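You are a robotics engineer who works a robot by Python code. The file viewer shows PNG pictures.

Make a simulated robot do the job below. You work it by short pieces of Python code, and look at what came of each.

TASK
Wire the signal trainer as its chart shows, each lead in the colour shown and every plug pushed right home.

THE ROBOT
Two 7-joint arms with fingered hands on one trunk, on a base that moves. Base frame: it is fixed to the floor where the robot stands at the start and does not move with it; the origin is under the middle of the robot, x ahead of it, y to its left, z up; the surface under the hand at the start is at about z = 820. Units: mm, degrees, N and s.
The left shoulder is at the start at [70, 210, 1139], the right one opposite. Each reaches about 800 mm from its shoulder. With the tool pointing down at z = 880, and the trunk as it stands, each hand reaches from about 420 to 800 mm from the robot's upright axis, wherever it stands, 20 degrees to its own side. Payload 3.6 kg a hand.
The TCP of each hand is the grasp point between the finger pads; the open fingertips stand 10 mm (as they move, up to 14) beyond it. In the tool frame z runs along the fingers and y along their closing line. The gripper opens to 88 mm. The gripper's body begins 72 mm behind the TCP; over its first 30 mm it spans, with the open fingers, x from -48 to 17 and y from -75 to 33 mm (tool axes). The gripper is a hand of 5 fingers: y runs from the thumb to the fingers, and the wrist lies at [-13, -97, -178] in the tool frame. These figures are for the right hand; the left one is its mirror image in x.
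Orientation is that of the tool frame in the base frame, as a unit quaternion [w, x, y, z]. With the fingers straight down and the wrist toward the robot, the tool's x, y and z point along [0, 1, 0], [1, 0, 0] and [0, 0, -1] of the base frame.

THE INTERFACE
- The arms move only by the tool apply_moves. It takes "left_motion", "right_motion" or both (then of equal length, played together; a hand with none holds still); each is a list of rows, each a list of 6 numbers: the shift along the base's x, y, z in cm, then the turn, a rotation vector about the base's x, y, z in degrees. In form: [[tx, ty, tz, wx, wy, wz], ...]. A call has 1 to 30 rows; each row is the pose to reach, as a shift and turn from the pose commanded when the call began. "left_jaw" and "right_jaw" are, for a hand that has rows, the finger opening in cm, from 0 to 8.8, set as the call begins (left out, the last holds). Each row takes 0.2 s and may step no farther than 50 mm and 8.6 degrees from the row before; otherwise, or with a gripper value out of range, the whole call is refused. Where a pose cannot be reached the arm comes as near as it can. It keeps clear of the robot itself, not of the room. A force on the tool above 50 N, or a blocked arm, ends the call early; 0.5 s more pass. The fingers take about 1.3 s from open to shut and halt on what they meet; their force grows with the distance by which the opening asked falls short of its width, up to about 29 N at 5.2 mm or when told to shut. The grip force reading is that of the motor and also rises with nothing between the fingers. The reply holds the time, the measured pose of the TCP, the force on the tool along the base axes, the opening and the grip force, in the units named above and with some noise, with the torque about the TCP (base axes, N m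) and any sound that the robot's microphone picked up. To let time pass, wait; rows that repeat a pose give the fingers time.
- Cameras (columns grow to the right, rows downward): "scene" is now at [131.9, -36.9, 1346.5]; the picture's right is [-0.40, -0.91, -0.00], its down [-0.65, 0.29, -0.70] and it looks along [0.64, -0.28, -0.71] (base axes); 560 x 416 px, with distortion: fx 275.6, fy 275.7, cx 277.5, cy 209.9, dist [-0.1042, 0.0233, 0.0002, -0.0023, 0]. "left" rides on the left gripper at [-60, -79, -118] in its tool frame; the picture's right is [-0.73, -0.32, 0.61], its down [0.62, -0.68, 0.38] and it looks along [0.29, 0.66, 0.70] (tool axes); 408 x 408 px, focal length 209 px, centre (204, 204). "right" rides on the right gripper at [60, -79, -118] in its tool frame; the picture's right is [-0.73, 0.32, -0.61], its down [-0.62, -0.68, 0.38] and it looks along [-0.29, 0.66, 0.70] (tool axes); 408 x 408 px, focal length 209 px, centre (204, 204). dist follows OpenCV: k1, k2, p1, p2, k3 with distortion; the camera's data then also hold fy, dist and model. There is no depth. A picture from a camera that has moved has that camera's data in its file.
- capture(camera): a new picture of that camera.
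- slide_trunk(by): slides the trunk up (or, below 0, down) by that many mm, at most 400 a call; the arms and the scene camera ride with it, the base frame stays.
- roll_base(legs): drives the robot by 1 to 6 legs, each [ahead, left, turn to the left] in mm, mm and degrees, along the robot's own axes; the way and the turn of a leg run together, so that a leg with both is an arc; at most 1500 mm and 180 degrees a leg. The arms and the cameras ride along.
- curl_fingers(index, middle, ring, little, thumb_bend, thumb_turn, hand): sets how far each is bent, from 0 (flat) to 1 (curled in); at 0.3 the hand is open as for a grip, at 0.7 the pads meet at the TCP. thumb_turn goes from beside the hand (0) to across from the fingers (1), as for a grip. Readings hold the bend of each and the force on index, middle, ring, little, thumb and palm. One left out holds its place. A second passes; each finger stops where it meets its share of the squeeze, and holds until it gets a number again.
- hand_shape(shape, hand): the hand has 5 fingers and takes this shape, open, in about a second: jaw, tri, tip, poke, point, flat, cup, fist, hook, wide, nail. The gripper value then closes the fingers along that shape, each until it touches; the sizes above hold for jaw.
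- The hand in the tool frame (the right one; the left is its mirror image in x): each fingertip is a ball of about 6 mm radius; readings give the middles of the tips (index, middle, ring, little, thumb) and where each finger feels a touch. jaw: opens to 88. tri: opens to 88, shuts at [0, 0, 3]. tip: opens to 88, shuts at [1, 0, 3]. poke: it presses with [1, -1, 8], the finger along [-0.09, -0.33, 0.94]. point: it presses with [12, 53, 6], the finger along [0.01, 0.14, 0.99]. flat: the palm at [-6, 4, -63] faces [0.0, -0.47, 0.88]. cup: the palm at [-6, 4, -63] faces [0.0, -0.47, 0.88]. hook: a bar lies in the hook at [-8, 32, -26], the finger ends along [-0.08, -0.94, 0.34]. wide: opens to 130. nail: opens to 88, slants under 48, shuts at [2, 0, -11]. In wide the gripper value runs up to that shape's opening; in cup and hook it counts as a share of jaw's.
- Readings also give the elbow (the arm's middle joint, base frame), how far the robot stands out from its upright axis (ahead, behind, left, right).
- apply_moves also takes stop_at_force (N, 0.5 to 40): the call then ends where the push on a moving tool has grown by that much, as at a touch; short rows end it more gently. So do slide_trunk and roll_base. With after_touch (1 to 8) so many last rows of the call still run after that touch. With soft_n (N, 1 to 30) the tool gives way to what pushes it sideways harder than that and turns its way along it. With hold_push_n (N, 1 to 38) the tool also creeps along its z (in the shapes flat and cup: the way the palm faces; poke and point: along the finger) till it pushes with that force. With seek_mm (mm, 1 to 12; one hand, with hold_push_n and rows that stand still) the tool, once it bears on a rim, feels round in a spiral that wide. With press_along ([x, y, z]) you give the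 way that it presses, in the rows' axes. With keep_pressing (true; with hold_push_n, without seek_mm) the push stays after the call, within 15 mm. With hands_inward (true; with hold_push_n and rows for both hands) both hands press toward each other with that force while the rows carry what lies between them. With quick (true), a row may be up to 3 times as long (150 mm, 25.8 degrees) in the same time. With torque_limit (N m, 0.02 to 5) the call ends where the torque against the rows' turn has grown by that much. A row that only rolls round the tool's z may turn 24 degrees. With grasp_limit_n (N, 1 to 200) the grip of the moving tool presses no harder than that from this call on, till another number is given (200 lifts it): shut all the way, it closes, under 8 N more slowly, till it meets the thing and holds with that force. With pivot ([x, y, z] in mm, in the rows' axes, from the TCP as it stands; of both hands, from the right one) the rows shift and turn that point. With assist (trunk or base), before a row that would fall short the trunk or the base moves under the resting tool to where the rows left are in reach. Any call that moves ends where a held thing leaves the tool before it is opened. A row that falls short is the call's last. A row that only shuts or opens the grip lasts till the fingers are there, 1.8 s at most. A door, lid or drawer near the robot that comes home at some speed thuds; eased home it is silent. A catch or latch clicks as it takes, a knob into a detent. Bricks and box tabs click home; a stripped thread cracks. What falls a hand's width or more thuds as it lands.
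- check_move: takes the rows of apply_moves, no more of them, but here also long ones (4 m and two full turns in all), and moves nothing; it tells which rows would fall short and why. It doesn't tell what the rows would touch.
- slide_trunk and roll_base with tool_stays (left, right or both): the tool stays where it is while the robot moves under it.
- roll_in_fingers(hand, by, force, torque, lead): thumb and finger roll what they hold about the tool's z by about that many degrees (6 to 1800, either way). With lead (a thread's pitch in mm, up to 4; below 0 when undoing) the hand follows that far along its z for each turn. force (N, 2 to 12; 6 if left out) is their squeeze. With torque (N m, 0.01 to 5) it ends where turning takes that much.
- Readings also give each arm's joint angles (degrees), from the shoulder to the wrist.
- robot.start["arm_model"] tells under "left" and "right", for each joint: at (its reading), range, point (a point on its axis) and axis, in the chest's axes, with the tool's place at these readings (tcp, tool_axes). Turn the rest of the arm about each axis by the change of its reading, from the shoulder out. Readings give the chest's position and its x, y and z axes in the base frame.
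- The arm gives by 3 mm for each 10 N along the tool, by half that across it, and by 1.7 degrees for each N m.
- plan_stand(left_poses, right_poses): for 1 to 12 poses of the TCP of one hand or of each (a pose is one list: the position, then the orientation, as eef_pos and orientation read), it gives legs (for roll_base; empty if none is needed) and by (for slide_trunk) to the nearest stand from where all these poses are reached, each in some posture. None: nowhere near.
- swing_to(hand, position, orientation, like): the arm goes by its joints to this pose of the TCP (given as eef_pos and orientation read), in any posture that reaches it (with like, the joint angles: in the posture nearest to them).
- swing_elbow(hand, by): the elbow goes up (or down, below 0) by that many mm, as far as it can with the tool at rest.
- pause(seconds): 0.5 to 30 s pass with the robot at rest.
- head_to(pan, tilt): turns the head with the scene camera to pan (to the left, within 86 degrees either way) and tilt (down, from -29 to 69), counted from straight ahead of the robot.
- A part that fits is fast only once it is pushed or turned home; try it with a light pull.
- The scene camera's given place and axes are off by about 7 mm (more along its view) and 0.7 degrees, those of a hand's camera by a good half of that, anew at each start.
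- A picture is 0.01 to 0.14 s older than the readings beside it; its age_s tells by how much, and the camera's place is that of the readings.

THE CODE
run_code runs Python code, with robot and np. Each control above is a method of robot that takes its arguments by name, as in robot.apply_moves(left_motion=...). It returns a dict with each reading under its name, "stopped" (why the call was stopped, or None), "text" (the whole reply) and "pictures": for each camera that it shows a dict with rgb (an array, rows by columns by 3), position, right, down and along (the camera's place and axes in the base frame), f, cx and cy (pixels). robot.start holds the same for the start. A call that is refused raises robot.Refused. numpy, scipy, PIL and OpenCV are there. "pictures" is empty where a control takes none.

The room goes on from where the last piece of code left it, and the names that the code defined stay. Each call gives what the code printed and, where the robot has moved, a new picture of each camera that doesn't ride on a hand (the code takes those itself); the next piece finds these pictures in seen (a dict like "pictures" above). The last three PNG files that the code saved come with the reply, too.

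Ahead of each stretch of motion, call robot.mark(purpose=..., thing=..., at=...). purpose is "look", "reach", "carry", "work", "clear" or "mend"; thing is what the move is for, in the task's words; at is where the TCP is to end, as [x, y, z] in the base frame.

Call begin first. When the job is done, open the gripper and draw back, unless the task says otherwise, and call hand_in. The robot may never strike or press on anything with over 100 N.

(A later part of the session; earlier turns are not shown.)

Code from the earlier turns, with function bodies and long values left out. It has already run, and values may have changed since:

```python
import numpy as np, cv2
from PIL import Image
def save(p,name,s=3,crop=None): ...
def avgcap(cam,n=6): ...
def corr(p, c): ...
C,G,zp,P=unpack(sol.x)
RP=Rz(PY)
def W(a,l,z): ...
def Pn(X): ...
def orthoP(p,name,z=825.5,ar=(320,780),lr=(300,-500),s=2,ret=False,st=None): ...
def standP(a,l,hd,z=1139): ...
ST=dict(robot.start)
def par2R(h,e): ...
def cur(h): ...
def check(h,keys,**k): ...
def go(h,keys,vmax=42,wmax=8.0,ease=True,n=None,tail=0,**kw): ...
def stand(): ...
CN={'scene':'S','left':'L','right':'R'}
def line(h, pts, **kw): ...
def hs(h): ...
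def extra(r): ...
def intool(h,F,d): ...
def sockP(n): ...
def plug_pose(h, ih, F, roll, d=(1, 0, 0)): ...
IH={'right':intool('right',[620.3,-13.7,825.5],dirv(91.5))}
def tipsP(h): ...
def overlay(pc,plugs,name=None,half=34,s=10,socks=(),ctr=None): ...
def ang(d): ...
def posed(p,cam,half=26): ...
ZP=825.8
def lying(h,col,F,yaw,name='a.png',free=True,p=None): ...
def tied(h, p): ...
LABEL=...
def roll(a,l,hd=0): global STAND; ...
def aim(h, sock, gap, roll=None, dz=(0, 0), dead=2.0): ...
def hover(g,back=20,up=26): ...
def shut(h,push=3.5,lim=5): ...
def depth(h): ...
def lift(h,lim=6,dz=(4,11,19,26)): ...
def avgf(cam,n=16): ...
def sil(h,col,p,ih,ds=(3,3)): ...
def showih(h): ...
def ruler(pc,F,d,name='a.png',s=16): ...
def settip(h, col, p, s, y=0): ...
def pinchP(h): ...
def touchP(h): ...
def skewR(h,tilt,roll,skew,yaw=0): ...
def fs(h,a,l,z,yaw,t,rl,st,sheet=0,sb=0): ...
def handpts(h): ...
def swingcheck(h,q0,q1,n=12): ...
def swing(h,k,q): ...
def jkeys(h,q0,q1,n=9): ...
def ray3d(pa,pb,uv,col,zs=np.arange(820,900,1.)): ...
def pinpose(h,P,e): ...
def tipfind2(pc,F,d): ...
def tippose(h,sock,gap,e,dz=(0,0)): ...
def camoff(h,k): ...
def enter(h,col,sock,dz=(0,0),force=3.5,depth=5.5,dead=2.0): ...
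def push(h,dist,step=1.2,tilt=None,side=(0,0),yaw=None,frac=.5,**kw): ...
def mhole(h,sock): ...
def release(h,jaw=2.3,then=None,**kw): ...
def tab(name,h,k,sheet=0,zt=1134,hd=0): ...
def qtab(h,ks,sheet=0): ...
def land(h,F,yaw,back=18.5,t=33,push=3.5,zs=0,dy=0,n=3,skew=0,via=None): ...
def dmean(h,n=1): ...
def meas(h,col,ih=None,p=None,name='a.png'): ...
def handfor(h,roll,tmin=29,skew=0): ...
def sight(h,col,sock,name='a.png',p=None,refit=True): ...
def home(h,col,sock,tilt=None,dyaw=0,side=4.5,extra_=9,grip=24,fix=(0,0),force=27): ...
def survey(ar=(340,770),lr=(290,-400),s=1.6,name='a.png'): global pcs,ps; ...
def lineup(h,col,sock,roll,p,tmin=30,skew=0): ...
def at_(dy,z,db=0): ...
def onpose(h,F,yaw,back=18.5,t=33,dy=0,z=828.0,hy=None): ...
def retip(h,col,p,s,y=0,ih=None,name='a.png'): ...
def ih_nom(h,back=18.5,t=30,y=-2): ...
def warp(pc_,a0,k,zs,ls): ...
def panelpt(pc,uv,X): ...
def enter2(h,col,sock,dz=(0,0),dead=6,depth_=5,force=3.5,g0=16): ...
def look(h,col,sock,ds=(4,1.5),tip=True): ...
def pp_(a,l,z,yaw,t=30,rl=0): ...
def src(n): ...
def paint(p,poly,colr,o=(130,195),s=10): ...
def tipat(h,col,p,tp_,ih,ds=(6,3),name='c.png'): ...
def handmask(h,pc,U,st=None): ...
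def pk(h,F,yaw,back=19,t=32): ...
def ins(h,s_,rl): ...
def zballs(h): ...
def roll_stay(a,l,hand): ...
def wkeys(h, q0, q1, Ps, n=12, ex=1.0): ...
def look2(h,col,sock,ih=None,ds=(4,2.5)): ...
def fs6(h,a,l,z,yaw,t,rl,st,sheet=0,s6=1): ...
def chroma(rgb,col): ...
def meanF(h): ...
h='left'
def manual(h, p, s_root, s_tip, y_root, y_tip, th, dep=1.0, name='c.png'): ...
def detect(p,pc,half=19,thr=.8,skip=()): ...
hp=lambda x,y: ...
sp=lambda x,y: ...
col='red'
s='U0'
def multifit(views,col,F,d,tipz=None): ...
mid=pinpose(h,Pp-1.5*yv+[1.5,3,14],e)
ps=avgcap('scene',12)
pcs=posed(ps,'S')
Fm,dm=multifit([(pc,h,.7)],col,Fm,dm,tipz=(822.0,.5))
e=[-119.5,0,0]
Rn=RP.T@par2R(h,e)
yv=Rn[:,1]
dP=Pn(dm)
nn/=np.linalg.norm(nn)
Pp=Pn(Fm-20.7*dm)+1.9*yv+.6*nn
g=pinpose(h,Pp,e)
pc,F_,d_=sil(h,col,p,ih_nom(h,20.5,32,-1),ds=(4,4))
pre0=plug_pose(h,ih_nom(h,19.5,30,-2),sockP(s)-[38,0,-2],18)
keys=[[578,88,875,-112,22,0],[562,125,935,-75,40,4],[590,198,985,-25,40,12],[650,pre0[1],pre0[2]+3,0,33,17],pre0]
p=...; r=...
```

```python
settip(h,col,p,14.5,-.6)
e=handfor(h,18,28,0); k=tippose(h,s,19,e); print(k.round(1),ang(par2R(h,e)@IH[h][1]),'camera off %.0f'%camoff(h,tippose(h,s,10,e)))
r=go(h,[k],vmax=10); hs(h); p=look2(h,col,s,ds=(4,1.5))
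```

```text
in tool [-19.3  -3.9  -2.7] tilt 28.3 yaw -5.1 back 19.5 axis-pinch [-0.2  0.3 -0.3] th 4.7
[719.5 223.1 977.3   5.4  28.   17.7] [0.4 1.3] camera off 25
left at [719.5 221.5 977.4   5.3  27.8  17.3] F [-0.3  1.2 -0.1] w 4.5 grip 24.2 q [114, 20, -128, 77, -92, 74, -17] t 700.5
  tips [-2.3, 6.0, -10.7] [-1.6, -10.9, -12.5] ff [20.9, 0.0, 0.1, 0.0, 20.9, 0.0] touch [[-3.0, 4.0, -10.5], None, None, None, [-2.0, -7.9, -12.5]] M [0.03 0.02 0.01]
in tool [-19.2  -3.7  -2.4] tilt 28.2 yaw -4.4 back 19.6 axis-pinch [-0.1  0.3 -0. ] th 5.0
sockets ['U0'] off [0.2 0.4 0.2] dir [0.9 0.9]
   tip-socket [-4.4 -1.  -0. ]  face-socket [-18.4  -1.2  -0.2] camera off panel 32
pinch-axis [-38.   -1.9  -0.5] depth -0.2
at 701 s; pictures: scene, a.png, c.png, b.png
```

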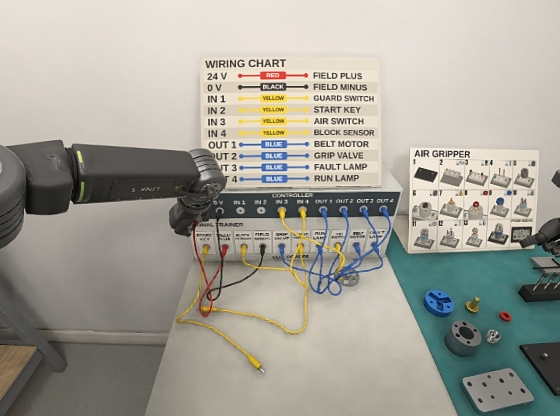

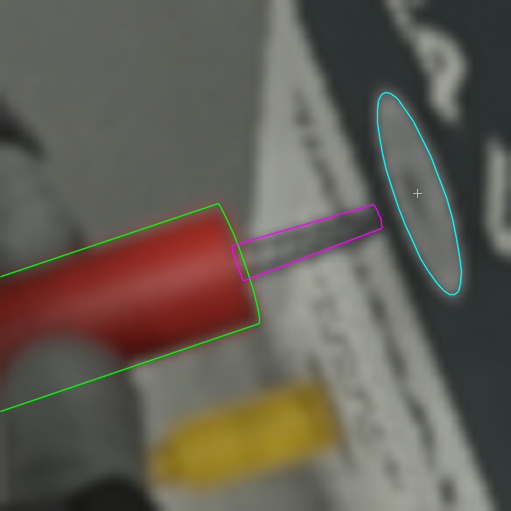

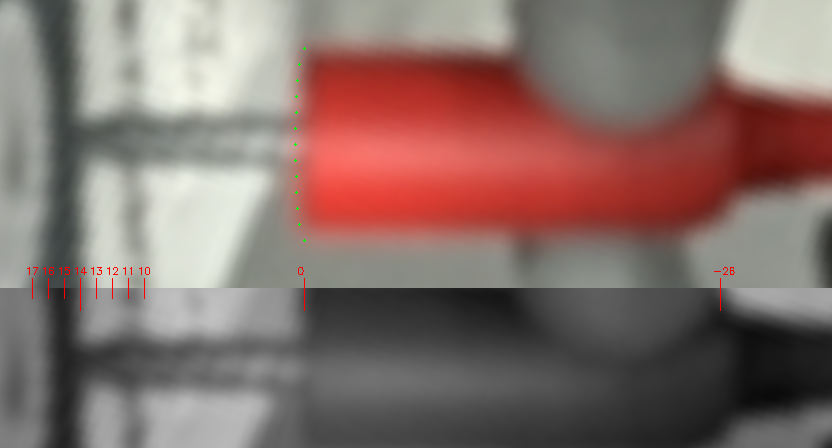

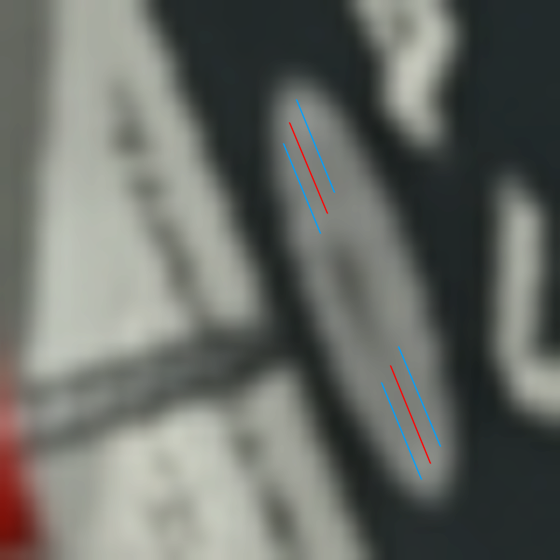

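```python
robot.mark(purpose='work',thing='red plug into '+LABEL[s],at=list(W(*aim(h,s,0)[:3])))
p=enter2(h,col,s,(.3,0),dead=4,g0=16.3)
```

```text
STOPPED: stopped in row 9 (left hand): the force on the tool changed by as much as was asked; the commanded pose now lies on the row's line, as far along as the tool got
left at [728.2 221.9 976.7   5.3  27.9  17.3] F [-1.  -0.4  0. ] w 4.5 grip 23.8 q [113, 19, -128, 74, -92, 74, -18] t 703.1
  tips [-2.3, 6.0, -10.7] [-1.6, -10.9, -12.5] ff [22.3, 0.0, 0.1, 0.0, 23.0, 0.1] touch [[-2.8, 4.5, -10.9], None, None, None, [-1.7, -8.2, -11.0]] M [ 0.02 -0.03  0.  ]
  > stopped in row 9 (left hand): the force on the tool changed by as much as was asked; the commanded pose now lies on the row's line, as far along as the tool got
in tool [-18.7  -3.7  -3.1] tilt 28.3 yaw -4.8 back 18.8 axis-pinch [-0.2  0.3 -0.4] th 4.6
sockets ['U0'] off [ 0.3 -0.5 -0.1] dir [0.6 1. ]
   tip-socket [ 3.3  0.3 -0.1]  face-socket [-10.7   0.1  -0.3] camera off panel 24
pinch-axis [-29.4  -0.5  -1. ] depth 0.4
at 703 s; pictures: scene, a.png, b.png
```

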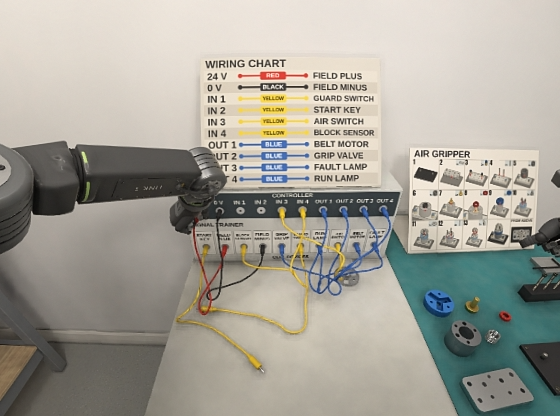

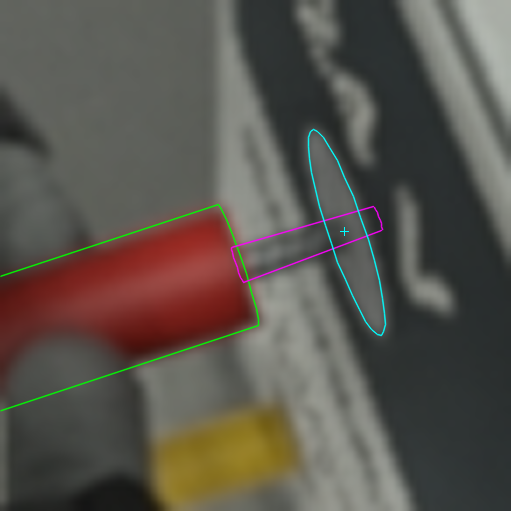

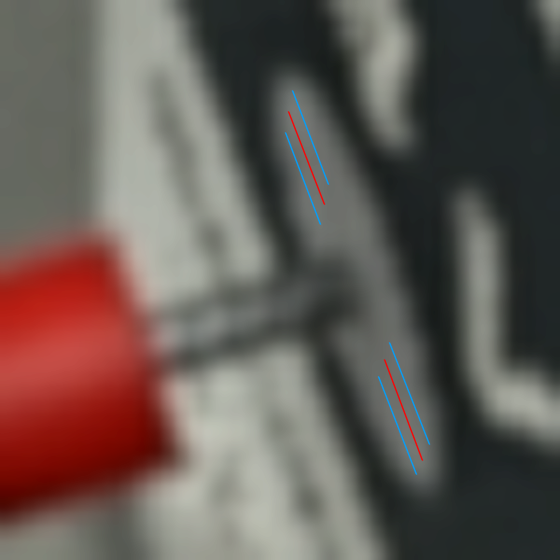

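```python
ok=home(h,col,s,tilt=28,dyaw=-1,fix=(.5,.8)); print(ok)
ps=avgcap('scene',16); pcs=posed(ps,'S'); orthoP(pcs,'a.png',ZP,(420,720),(300,-100),2.8,st=20)
Image.fromarray(cv2.resize(ps['rgb'][245:345,165:285],None,fx=9,fy=9,interpolation=cv2.INTER_CUBIC)).save('c.png')
```

```text
left at [742.6 220.2 980.1   4.4  28.4  17.2] F [-16.4   2.3  -0.6] w 5.5 grip 23.9 q [111, 17, -127, 68, -92, 73, -22] t 705.9
  tips [-3.3, 8.4, -10.4] [0.8, -10.2, -12.6] ff [25.0, 0.0, 0.0, 0.0, 22.7, 0.0] touch [[-3.0, 5.3, -9.8], None, None, None, [1.0, -6.3, -12.0]] M [-0.   -0.14  0.11]
  > heard: snap
M at hole [18.  5. 39.]
moved in hand [ 3.1  1.8 -1.1] 1.5 deg sockets [] off [ 0.3 -0.5 -0.1] dir [-0.6  0.1]
   tip-socket [14.4 -0.6  2.2]  face-socket [ 0.4 -0.5  2.2] camera off panel 11
pinch-axis [-15.7  -0.8   1.5] 0.6
True
at 706 s; pictures: scene, b.png, a.png, c.png
```

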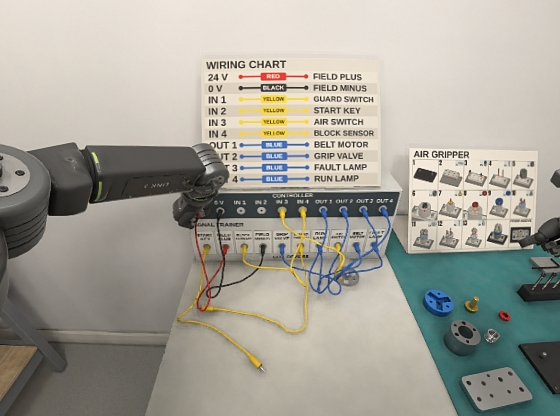

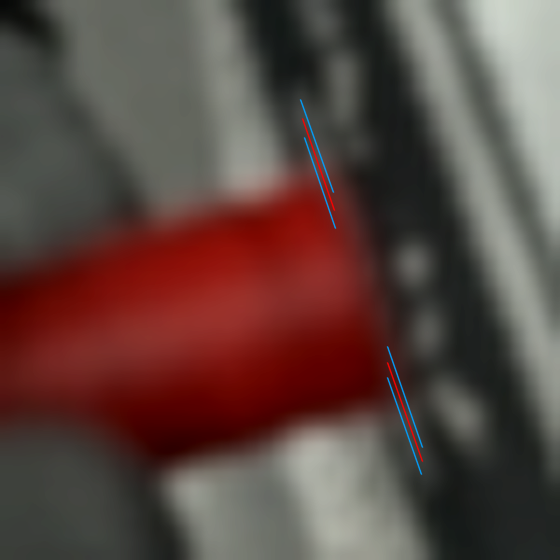

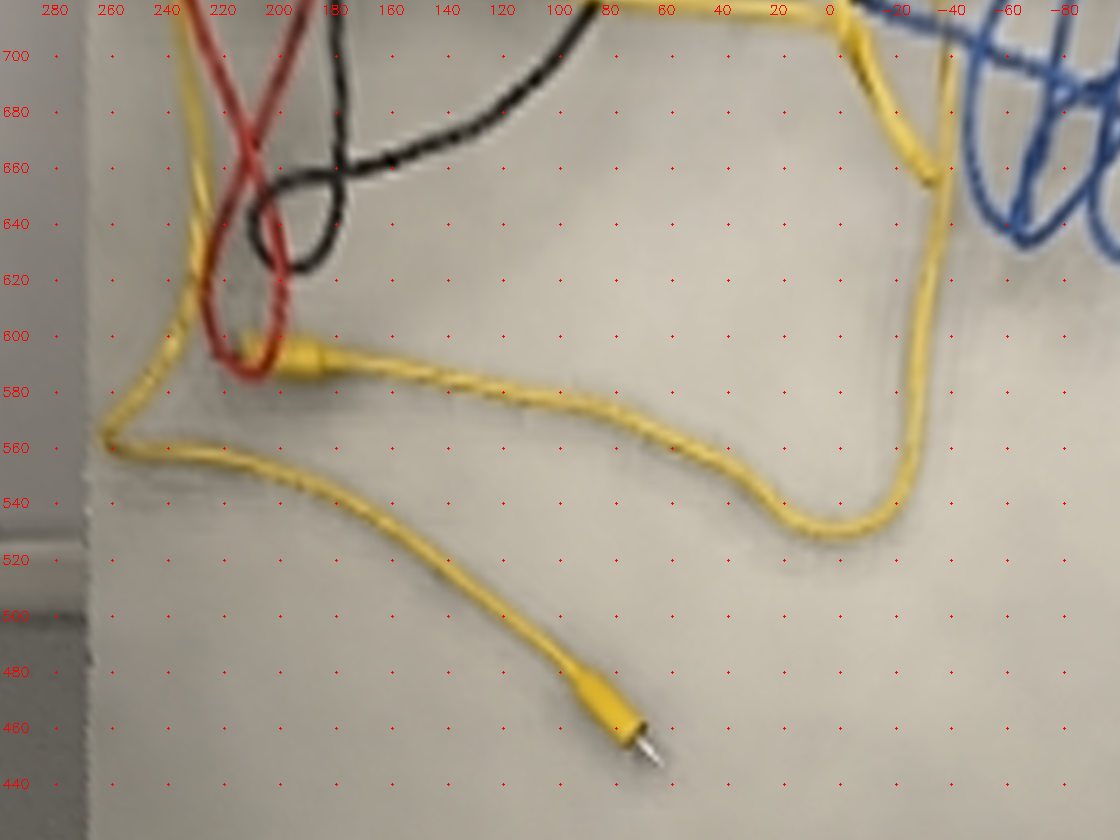

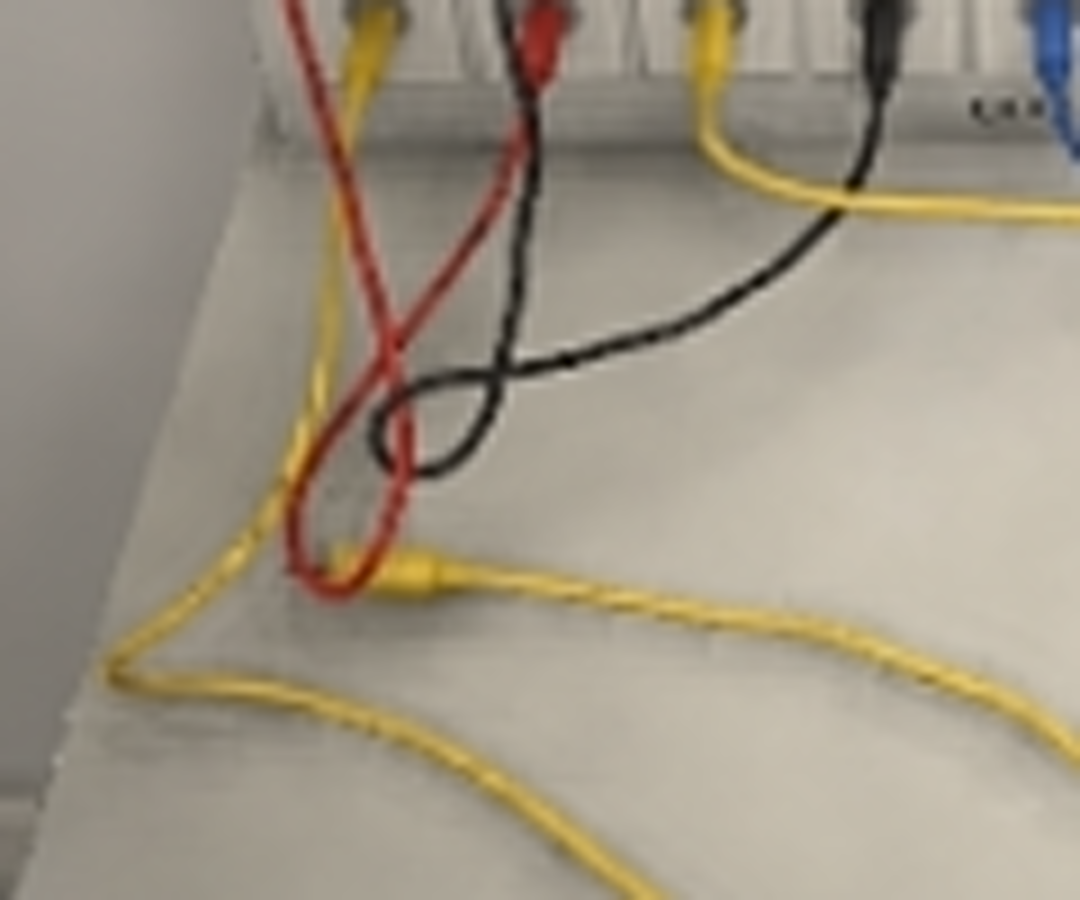

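```python
PLUGGED={'U0','U1'}
BL=(0,50,100,150,180,210,240,270,300)
print(BL)
def tab6(nm,h,P_,sh,s6,a_=64): print(nm,[round(min(fs6(h,*kk,standP(a_,l,0,1137),sh,s6)[0] for kk in P_)) for l in BL])
for sh,s6 in ((0,1),(1,-1),(1,1)): tab6('E2 R sh%d %d'%(sh,s6),'right',pk('right',[591,214],92),sh,s6)
for sh,s6 in ((0,1),(1,-1)): tab6('U2 R sh%d'%sh,'right',ins('right','U2',14),sh,s6); tab6('U3 R sh%d'%sh,'right',ins('right','U3',14),sh,s6)
for sh,s6 in ((1,1),(1,-1)): tab6('G1 R sh%d %d'%(sh,s6),'right',pk('right',[457,72],225),sh,s6)
tab6('G1 L','left',pk('left',[457,72],-135),0,1); tab6('G1 L -','left',pk('left',[457,72],-135),0,-1); tab6('U3 L','left',ins('left','U3',14),0,1)
print(ST['right_joint angles'],cur('right'))
```

```text
(0, 50, 100, 150, 180, 210, 240, 270, 300)
E2 R sh0 1 [19, 16, 13, 14, 15, 18, 21, 25, 29]
E2 R sh1 -1 [24, 33, 37, 40, 38, 36, 35, 35, 35]
E2 R sh1 1 [-25, -17, -14, -11, -9, -9, -7, -8, -6]
U2 R sh0 [-99, -99, 2, 7, 9, 10, 11, 11, 11]
U3 R sh0 [-99, 2, 7, 9, 10, 11, 11, 11, 11]
U2 R sh1 [-99, -99, 2, 3, 2, 2, 2, 2, 4]
U3 R sh1 [-99, 2, 3, 2, 2, 2, 3, 5, 7]
G1 R sh1 1 [-19, -9, -5, -3, -3, -3, -3, -4, -5]
G1 R sh1 -1 [-19, -10, -6, -4, -3, -3, -3, -4, -5]
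G1 L [-1, 9, 21, 34, 38, 42, 38, 33, 27]
G1 L - [-4, 0, 6, 4, 5, 5, 8, 8, 8]
U3 L [9, 7, 0, -99, -99, -99, -99, -99, -99]
[135.7, 88.8, -125.2, 104.3, 70.8, -71.0, 94.7] [ 559.93 -434.84 1036.9    25.31   30.04   12.19]
at 706 s; pictures: none, as the robot has not moved
```

```python
h='left'; keys=[[660,232,1030,-2,29,17],[550,330,1050,-45,33,12]]
qtab(h,keys); r=check(h,[cur(h)+[-24,0,30,0,0,0]]+keys)
if 'every row' in r['text']:
    r=release(h,jaw=2.1,then=keys)
    h='right'; col='yellow'; s='U2'; F,yw=np.array([591,214.,ZP]),92
    g,hv=pk(h,F,yw,back=20.5,t=32)
    robot.mark(purpose='reach',thing='yellow lead from GUARD SWITCH, free plug',at=list(W(*g[:3])))
    r=roll(64,210)
    k1=np.array([530,30,920,88,32,0.]); m1,q1=fs6(h,*k1,stand(),0,1); print(m1,q1.round()); swingcheck(h,ST['right_joint angles'],q1,n=12)
    ps=avgcap('scene',16); pcs=posed(ps,'S'); orthoP(pcs,'a.png',ZP,(420,720),(300,-100),2.8,st=20)
```

```text
[ 660  232 1030   -2   29   17] 11 [ 131.   25. -136.   97.  -88.   69.  -16.]
[ 550  330 1050  -45   33   12] 15 [ 139.   76. -130.  127. -107.   66.  -67.]
9 rows: every row is in reach
left fingertips at the last pose, as now bent (base frame): [[631.0, 176.0, 1058.0], [613.0, 199.0, 1086.0], [604.0, 211.0, 1084.0], [598.0, 220.0, 1082.0], [613.0, 171.0, 1061.0]]
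left at [741.3 221.4 980.1   4.4  28.4  17.2] F [-0.6  1.3  1.5] w 5.0 grip 23.9 q [112, 18, -127, 70, -92, 74, -21] t 706.8
left at [ 548.1  329.3 1049.7  -45.2   32.8   12.2] F [-0.5  0.4 -0.8] w 21.7 grip 0.1 q [140, 77, -130, 128, -107, 66, -68] t 711.0
base [  64.9  211.2 1138.5] -0.5
left at [ 551.7  490.1 1048.3  -45.1   32.9   12.1] F [ 0.1 -0.3 -0.4] w 21.7 grip 0.1 q [140, 77, -130, 128, -107, 66, -68] t 712.9
right at [ 564.5 -274.9 1037.3   25.2   29.8   12.2] F [-0.4 -0.4  0.1] w 21.3 grip 0.1 q [136, 89, -125, 104, 71, -71, 95] t 712.9
16.39476567067564 [ 109.   71. -127.  128. -130.   30.  -89.]
0.00 [ 562. -273. 1037.] [25. 30. 12.] min z 1029 (0) max a 587
0.09 [ 591. -290. 1055.] [ 43.  19. -14.] min z 1045 (0) max a 625
0.18 [ 618. -291. 1082.] [ 70.  -7. -32.] min z 1072 (2) max a 652
0.27 [ 642. -271. 1114.] [107. -46. -34.] min z 1077 (11) max a 665
0.36 [ 658. -229. 1142.] [136. -79. -18.] min z 1058 (11) max a 670
0.45 [ 662. -168. 1157.] [ 151. -102.    7.] min z 1058 (11) max a 671
0.55 [ 653.  -98. 1154.] [ 154. -126.   34.] min z 1075 (11) max a 662
0.64 [ 630.  -30. 1128.] [ 139. -164.   57.] min z 1050 (10) max a 638
0.73 [ 597.   22. 1082.] [ 94. 129.  60.] min z 1005 (7) max a 619
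0.82 [ 563.   49. 1023.] [74. 85. 41.] min z 956 (4) max a 607
0.91 [539.  49. 965.] [76. 57. 19.] min z 926 (4) max a 596
1.00 [530.  29. 920.] [88. 32.  0.] min z 911 (0) max a 585
at 713 s; pictures: scene, a.png
```

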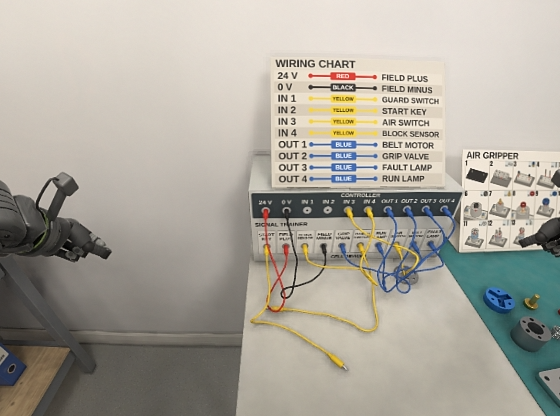

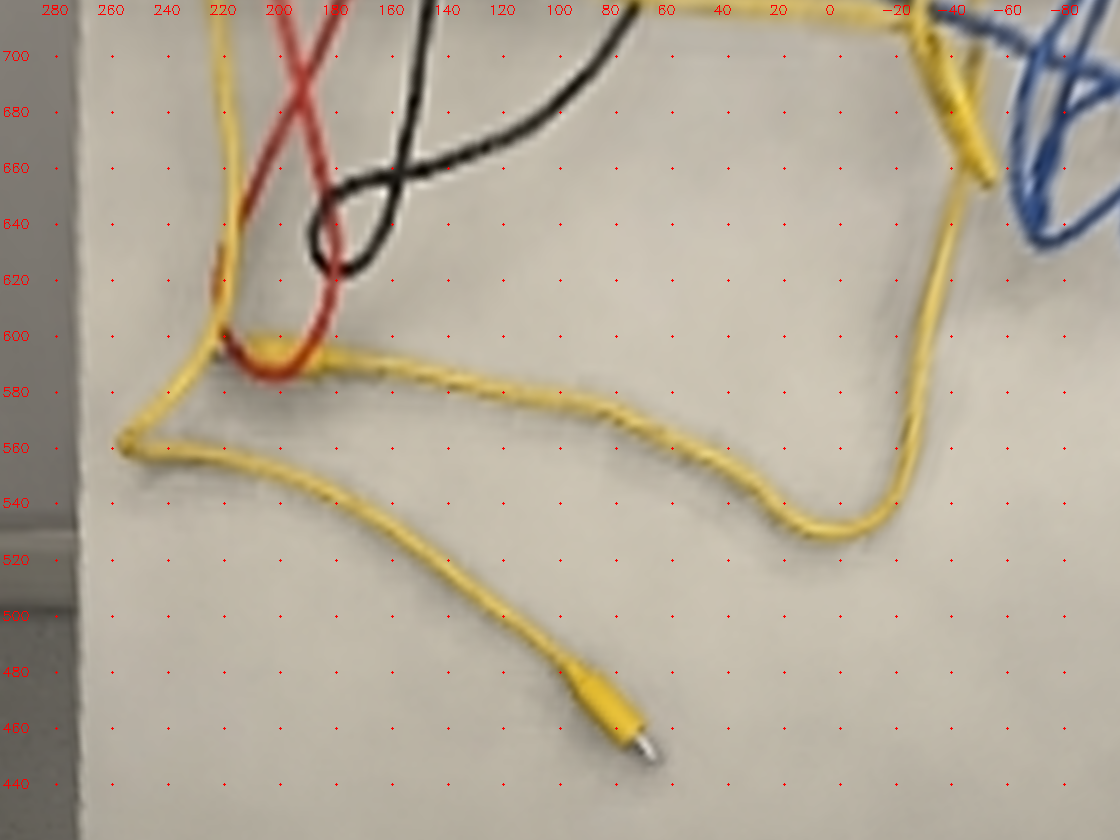

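```python
try:
    r=swing(h,k1,q1)
    hv2=onpose(h,F,yw,back=52,t=32,z=846)
    keys=[[575,105,860,91,32,0],hv2]; r=check(h,keys+[g])
    if 'every row' in r['text']:
        r=go(h,keys,vmax=28); hs(h); p=avgcap(h,6); save(p,'b.png',2.4); F,yw=lying(h,col,F,yw,p=p,free=False)
except robot.Refused as ex: print('refused',ex)
```

```text
right at [529.4  31.  919.7  87.8  31.8   0.1] F [ 0.1 -0.3  0.2] w 21.3 grip 0.1 q [109, 71, -127, 129, -132, 32, -87] t 717.3
7 rows: every row is in reach
right fingertips at the last pose, as now bent (base frame): [[640.0, 23.0, 828.0], [616.0, 4.0, 849.0], [610.0, -10.0, 846.0], [606.0, -20.0, 847.0], [608.0, 29.0, 830.0]]
right at [596.3 164.8 835.6  92.   32.4  -1.5] F [-0.6 -0.5 -0.1] w 21.3 grip 0.0 q [81, 41, -109, 106, -152, 33, -70] t 719.4
  tips [2.7, 15.7, -9.6] [2.2, -16.8, -11.8] ff [0.0, 0.0, 0.0, 0.1, 0.1, 0.1] touch None M [0.01 0.01 0.02]
flat fit [593.9 212.  825.8] [86.9 -0. ] 0.082 -0.02
at 719 s; pictures: scene, b.png, a.png
```

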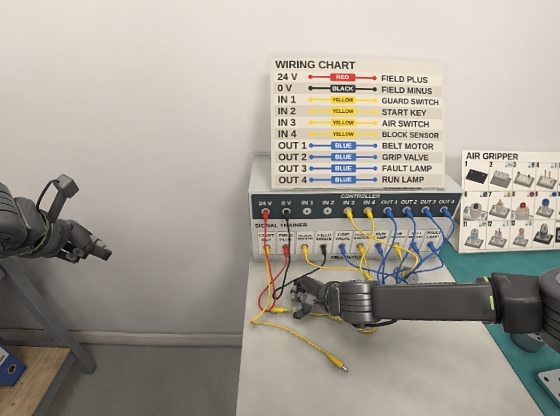

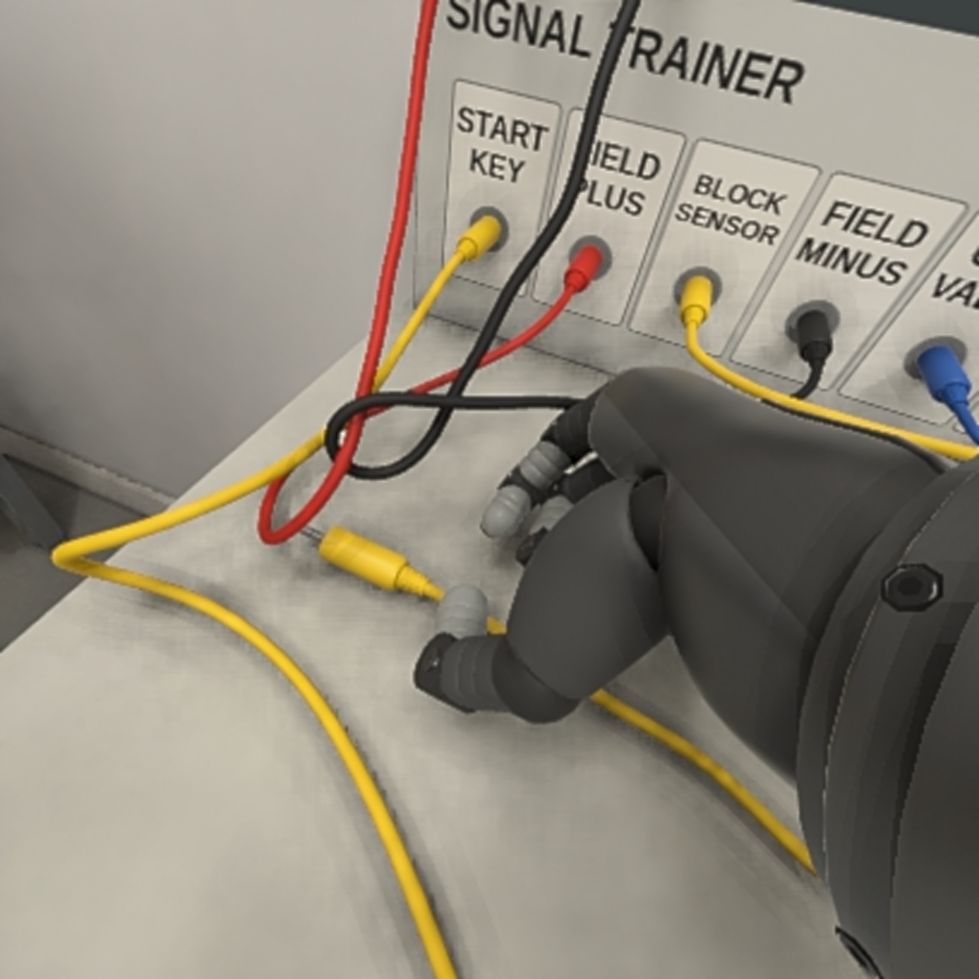

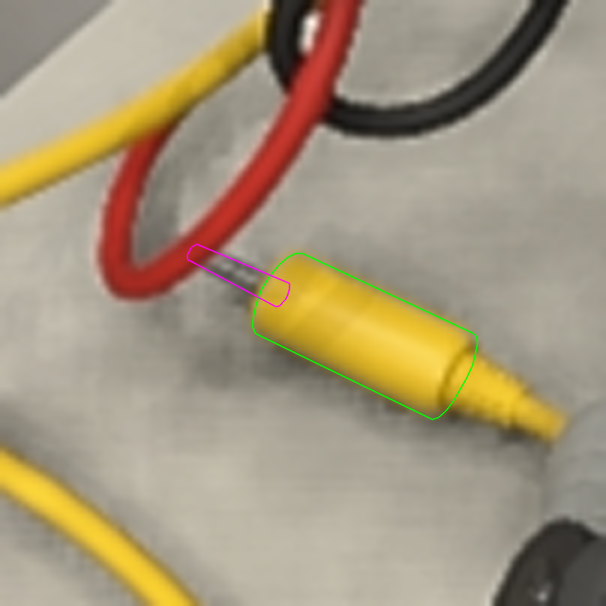

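```python
print(cur(h).round(1))
p=avgcap(h,4); save(p,'b.png',2.4)
ps=avgcap('scene',6); save(ps,'a.png',2.4)
g,hv=pk(h,F,yw,20.5,31); print(g.round(1))
ihn=ih_nom(h,20.5,31,-2)
pre0=plug_pose(h,ihn,sockP('U2')-[40,0,-2],14); print(pre0.round(1))
ks=[g+[0,0,18,0,0,0],np.array([585,140,850,85,34,0]),np.array([570,90,872,72,38,0]),np.array([580,60,945,35,40,6]),np.array([645,112,985,2,36,12]),pre0]
qtab(h,[g]+ks,0)
```

```text
[596.3 164.8 835.6  92.   32.4  -1.5]
[595.3 195.6 818.2  86.9  31.    0. ]
[696.4 125.3 980.9  -2.1  30.5  13.9]
[595. 196. 818.  87.  31.   0.] 12 [  56.   36.  -81.  104. -152.   50.  -86.]
[595. 196. 836.  87.  31.   0.] 14 [  62.   37.  -85.  106. -150.   50.  -83.]
[585 140 850  85  34   0] 17 [  41.   43.  -58.  113. -147.   54. -100.]
[570  90 872  72  38   0] 10 [  27.   47.  -43.  123. -154.   60.  -91.]
[580  60 945  35  40   6] 11 [ 117.   40. -134.  129. -141.   70.   -5.]
[645 112 985   2  36  12] 10 [ 126.    8. -137.   99.  -94.   69.    7.]
[696. 125. 981.  -2.  31.  14.] 11 [ 119.    4. -136.   78.  -84.   70.   -8.]
at 719 s; pictures: b.png, a.png
```

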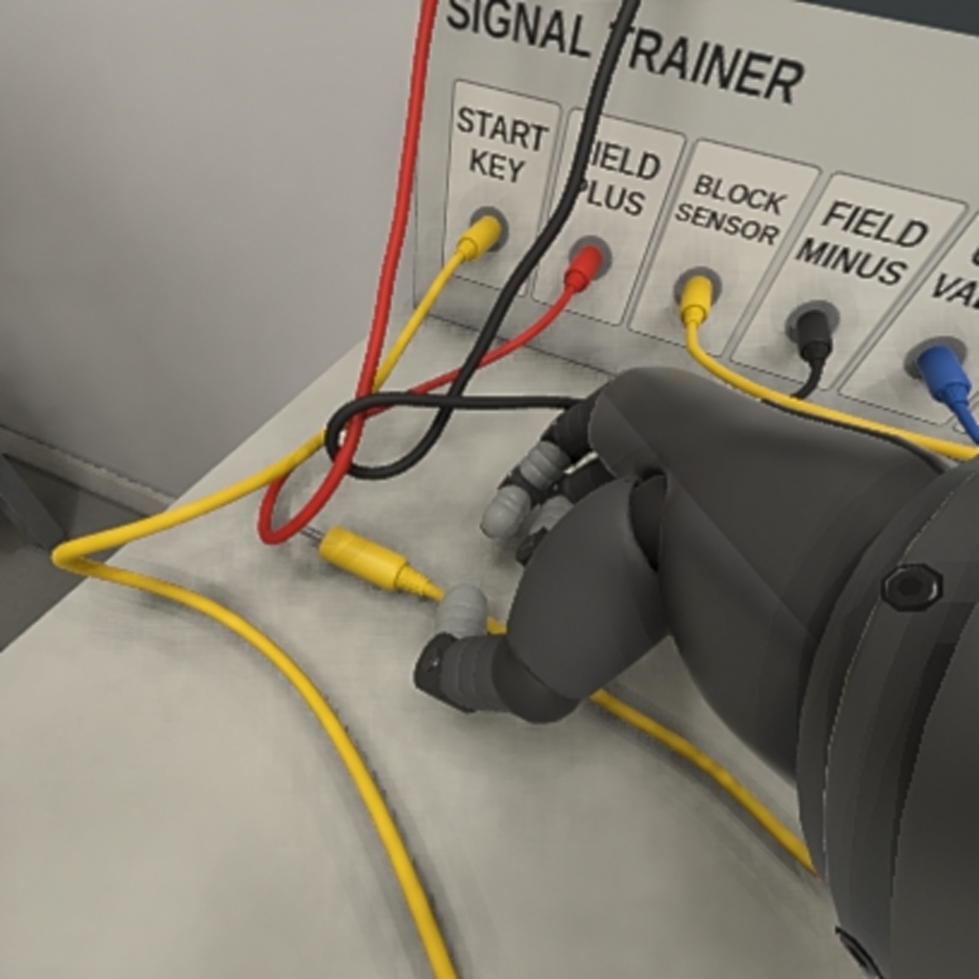

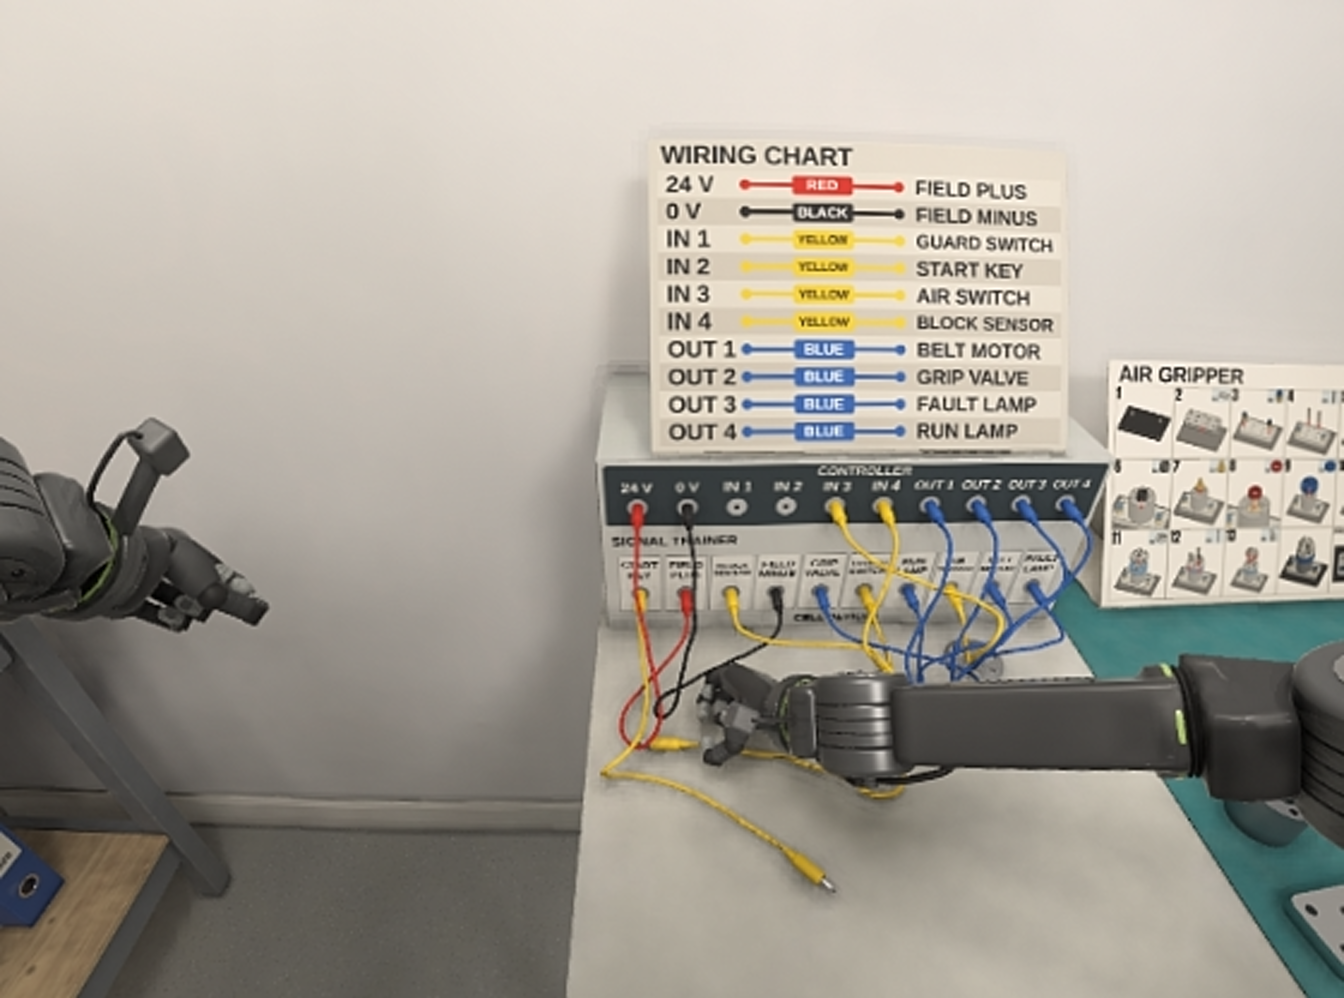

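```python
zb=land(h,F,yw,back=20.5,t=31,skew=1); print('zb',zb)
p=avgcap(h,4); save(p,'b.png',2.4)
if zb<829:
    shut(h)
    robot.mark(purpose='carry',thing='yellow GUARD SWITCH lead plug to IN 1',at=list(W(*pre0[:3])))
    lift(h,lim=6,dz=(4,10,15))
    p=avgcap(h,4); save(p,'c.png',2.4)
```

```text
right at [594.3 195.3 817.6  85.8  31.   -1.4] F [ 0.6 -0.7 -0.6] w 21.3 grip 0.0 q [76, 35, -106, 105, -158, 44, -63] t 721.6
right at [594.  193.7 816.7  85.8  31.   -1.4] F [-0.1 -0.4  3.9] w 21.5 grip 0.0 q [75, 35, -106, 105, -158, 44, -63] t 722.5
  tips [1.5, 16.4, -11.2] [2.2, -16.8, -11.8] ff [0.7, 0.0, 0.1, 0.0, 3.3, 0.0] touch [[-1.7, 13.2, -5.3], None, None, None, [-1.6, -18.6, -5.8]] M [ 0.01  0.   -0.04]
  ballsP [array([609.8, 188.1, 827.5]), array([576.7, 190.8, 827.5])] touchP [array([606.8, 188.6, 820.7]), array([575. , 190.7, 820.4])]
zb 827.5384268255344
right at [594.5 193.9 816.3  85.8  30.8  -1.4] F [-1.   0.5  0.9] w 8.5 grip 2.6 q [75, 35, -106, 105, -158, 44, -63] t 723.8
  tips [3.3, 7.4, -11.7] [3.0, -12.9, -12.2] ff [3.2, 0.0, 0.0, 0.0, 4.5, 0.1] touch [[3.3, 4.3, -9.6], None, None, None, [0.9, -9.9, -9.9]] M [0.03 0.05 0.01]
  ballsP [array([601.3, 190.2, 828.2]), array([581. , 191.2, 828. ])] touchP [array([598.4, 191.5, 826.3]), array([584.1, 190.3, 825. ])]
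right at [594.  194.  829.8  85.8  30.8  -1.4] F [-0.3 -0.7 -1.3] w 8.1 grip 2.3 q [77, 36, -105, 107, -156, 45, -64] t 724.9
  tips [3.3, 7.4, -11.7] [3.0, -12.9, -12.2] ff [2.8, 0.0, 0.0, 0.1, 3.0, 0.0] touch [[2.6, 3.8, -10.1], None, None, None, [1.9, -8.0, -11.0]] M [ 0.04  0.01 -0.05]
  shallow by 1.7
at 725 s; pictures: scene, b.png, c.png
```

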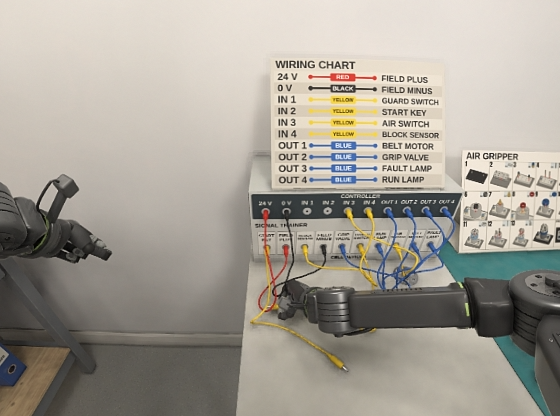

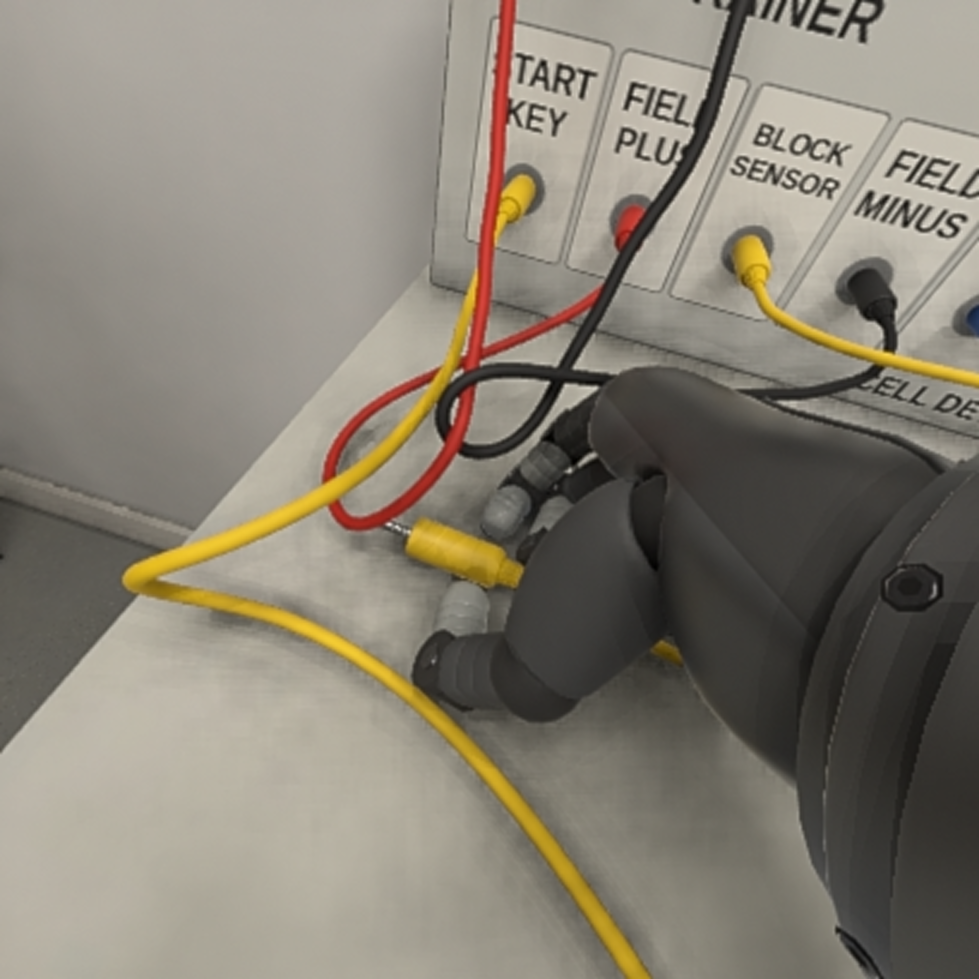

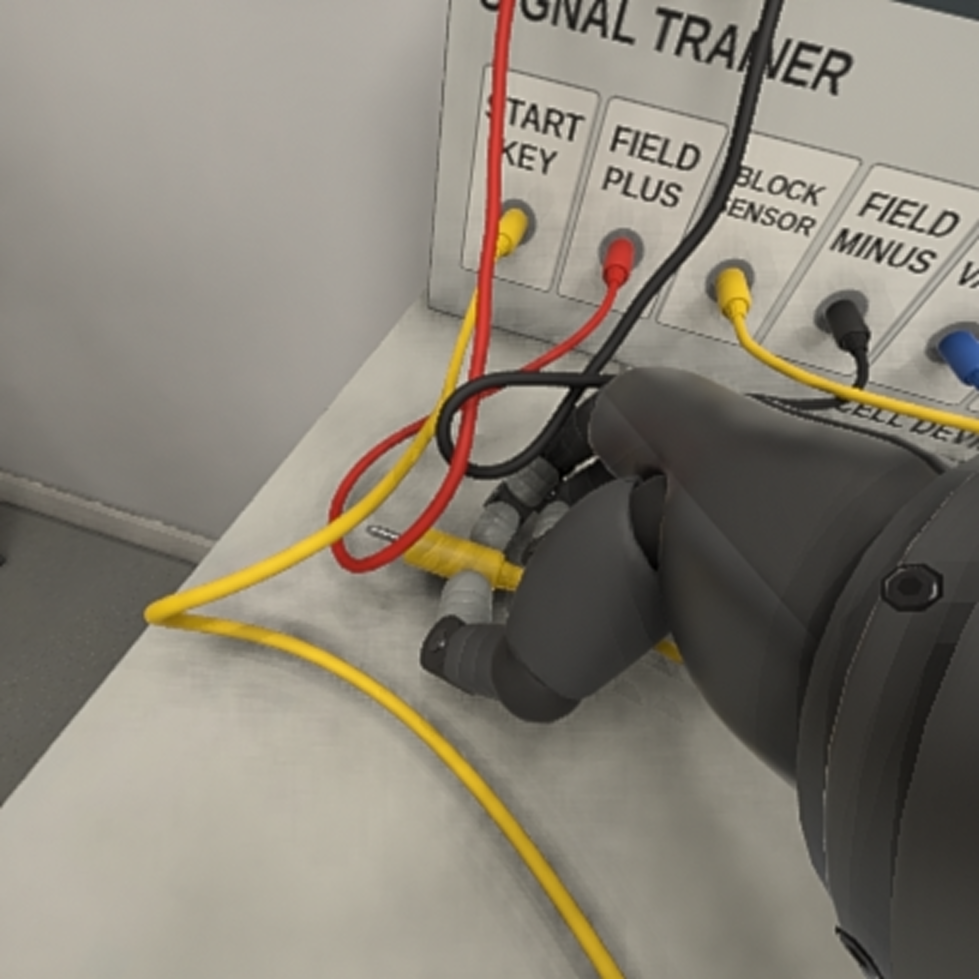

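```python
ks=[np.array([587,155,838,85,33,0]),np.array([573,105,868,74,38,0]),np.array([578,68,942,38,41,6]),np.array([640,110,984,4,37,12]),pre0]
r=check(h,ks,vmax=32)
if 'every row' in r['text']:
    r=go(h,ks,jaw=0,grasp_limit_n=22,vmax=32); extra(r); hs(h)
    ih=ih_nom(h,20.5,31,-2)
    p=look2(h,col,s,ih); save(p,'a.png',2.4)
```

```text
16 rows: every row is in reach
right fingertips at the last pose, as now bent (base frame): [[700.0, -75.0, 990.0], [676.0, -63.0, 1016.0], [663.0, -56.0, 1015.0], [652.0, -52.0, 1015.0], [705.0, -56.0, 996.0]]
right at [697.3 125.6 981.1  -1.9  30.3  14. ] F [-0.5  1.1 -0.1] w 3.2 grip 9.7 q [114, 8, -126, 79, -93, 78, -9] t 728.8
  tips [4.2, 5.6, -10.7] [1.1, -11.0, -12.2] ff [13.5, 0.0, 0.0, 0.0, 12.7, 0.1] touch [[3.3, 3.4, -9.1], None, None, None, [1.5, -6.3, -9.3]] M [ 0.01  0.05 -0.02]
in tool [18.6 -3.4  2. ] tilt 31.0 yaw -2.9 back 20.7 axis-pinch [-1.7  0.3  2.8] th 11.0
sockets ['U2', 'U3'] off [0.  0.1 0. ] dir [ 1.1 -0. ]
   tip-socket [-25.1   3.3   0.2]  face-socket [-39.1   3.    0.2] camera off panel 68
pinch-axis [-59.7   2.1   3.5] depth 2.0
at 729 s; pictures: scene, c.png, b.png, a.png
```

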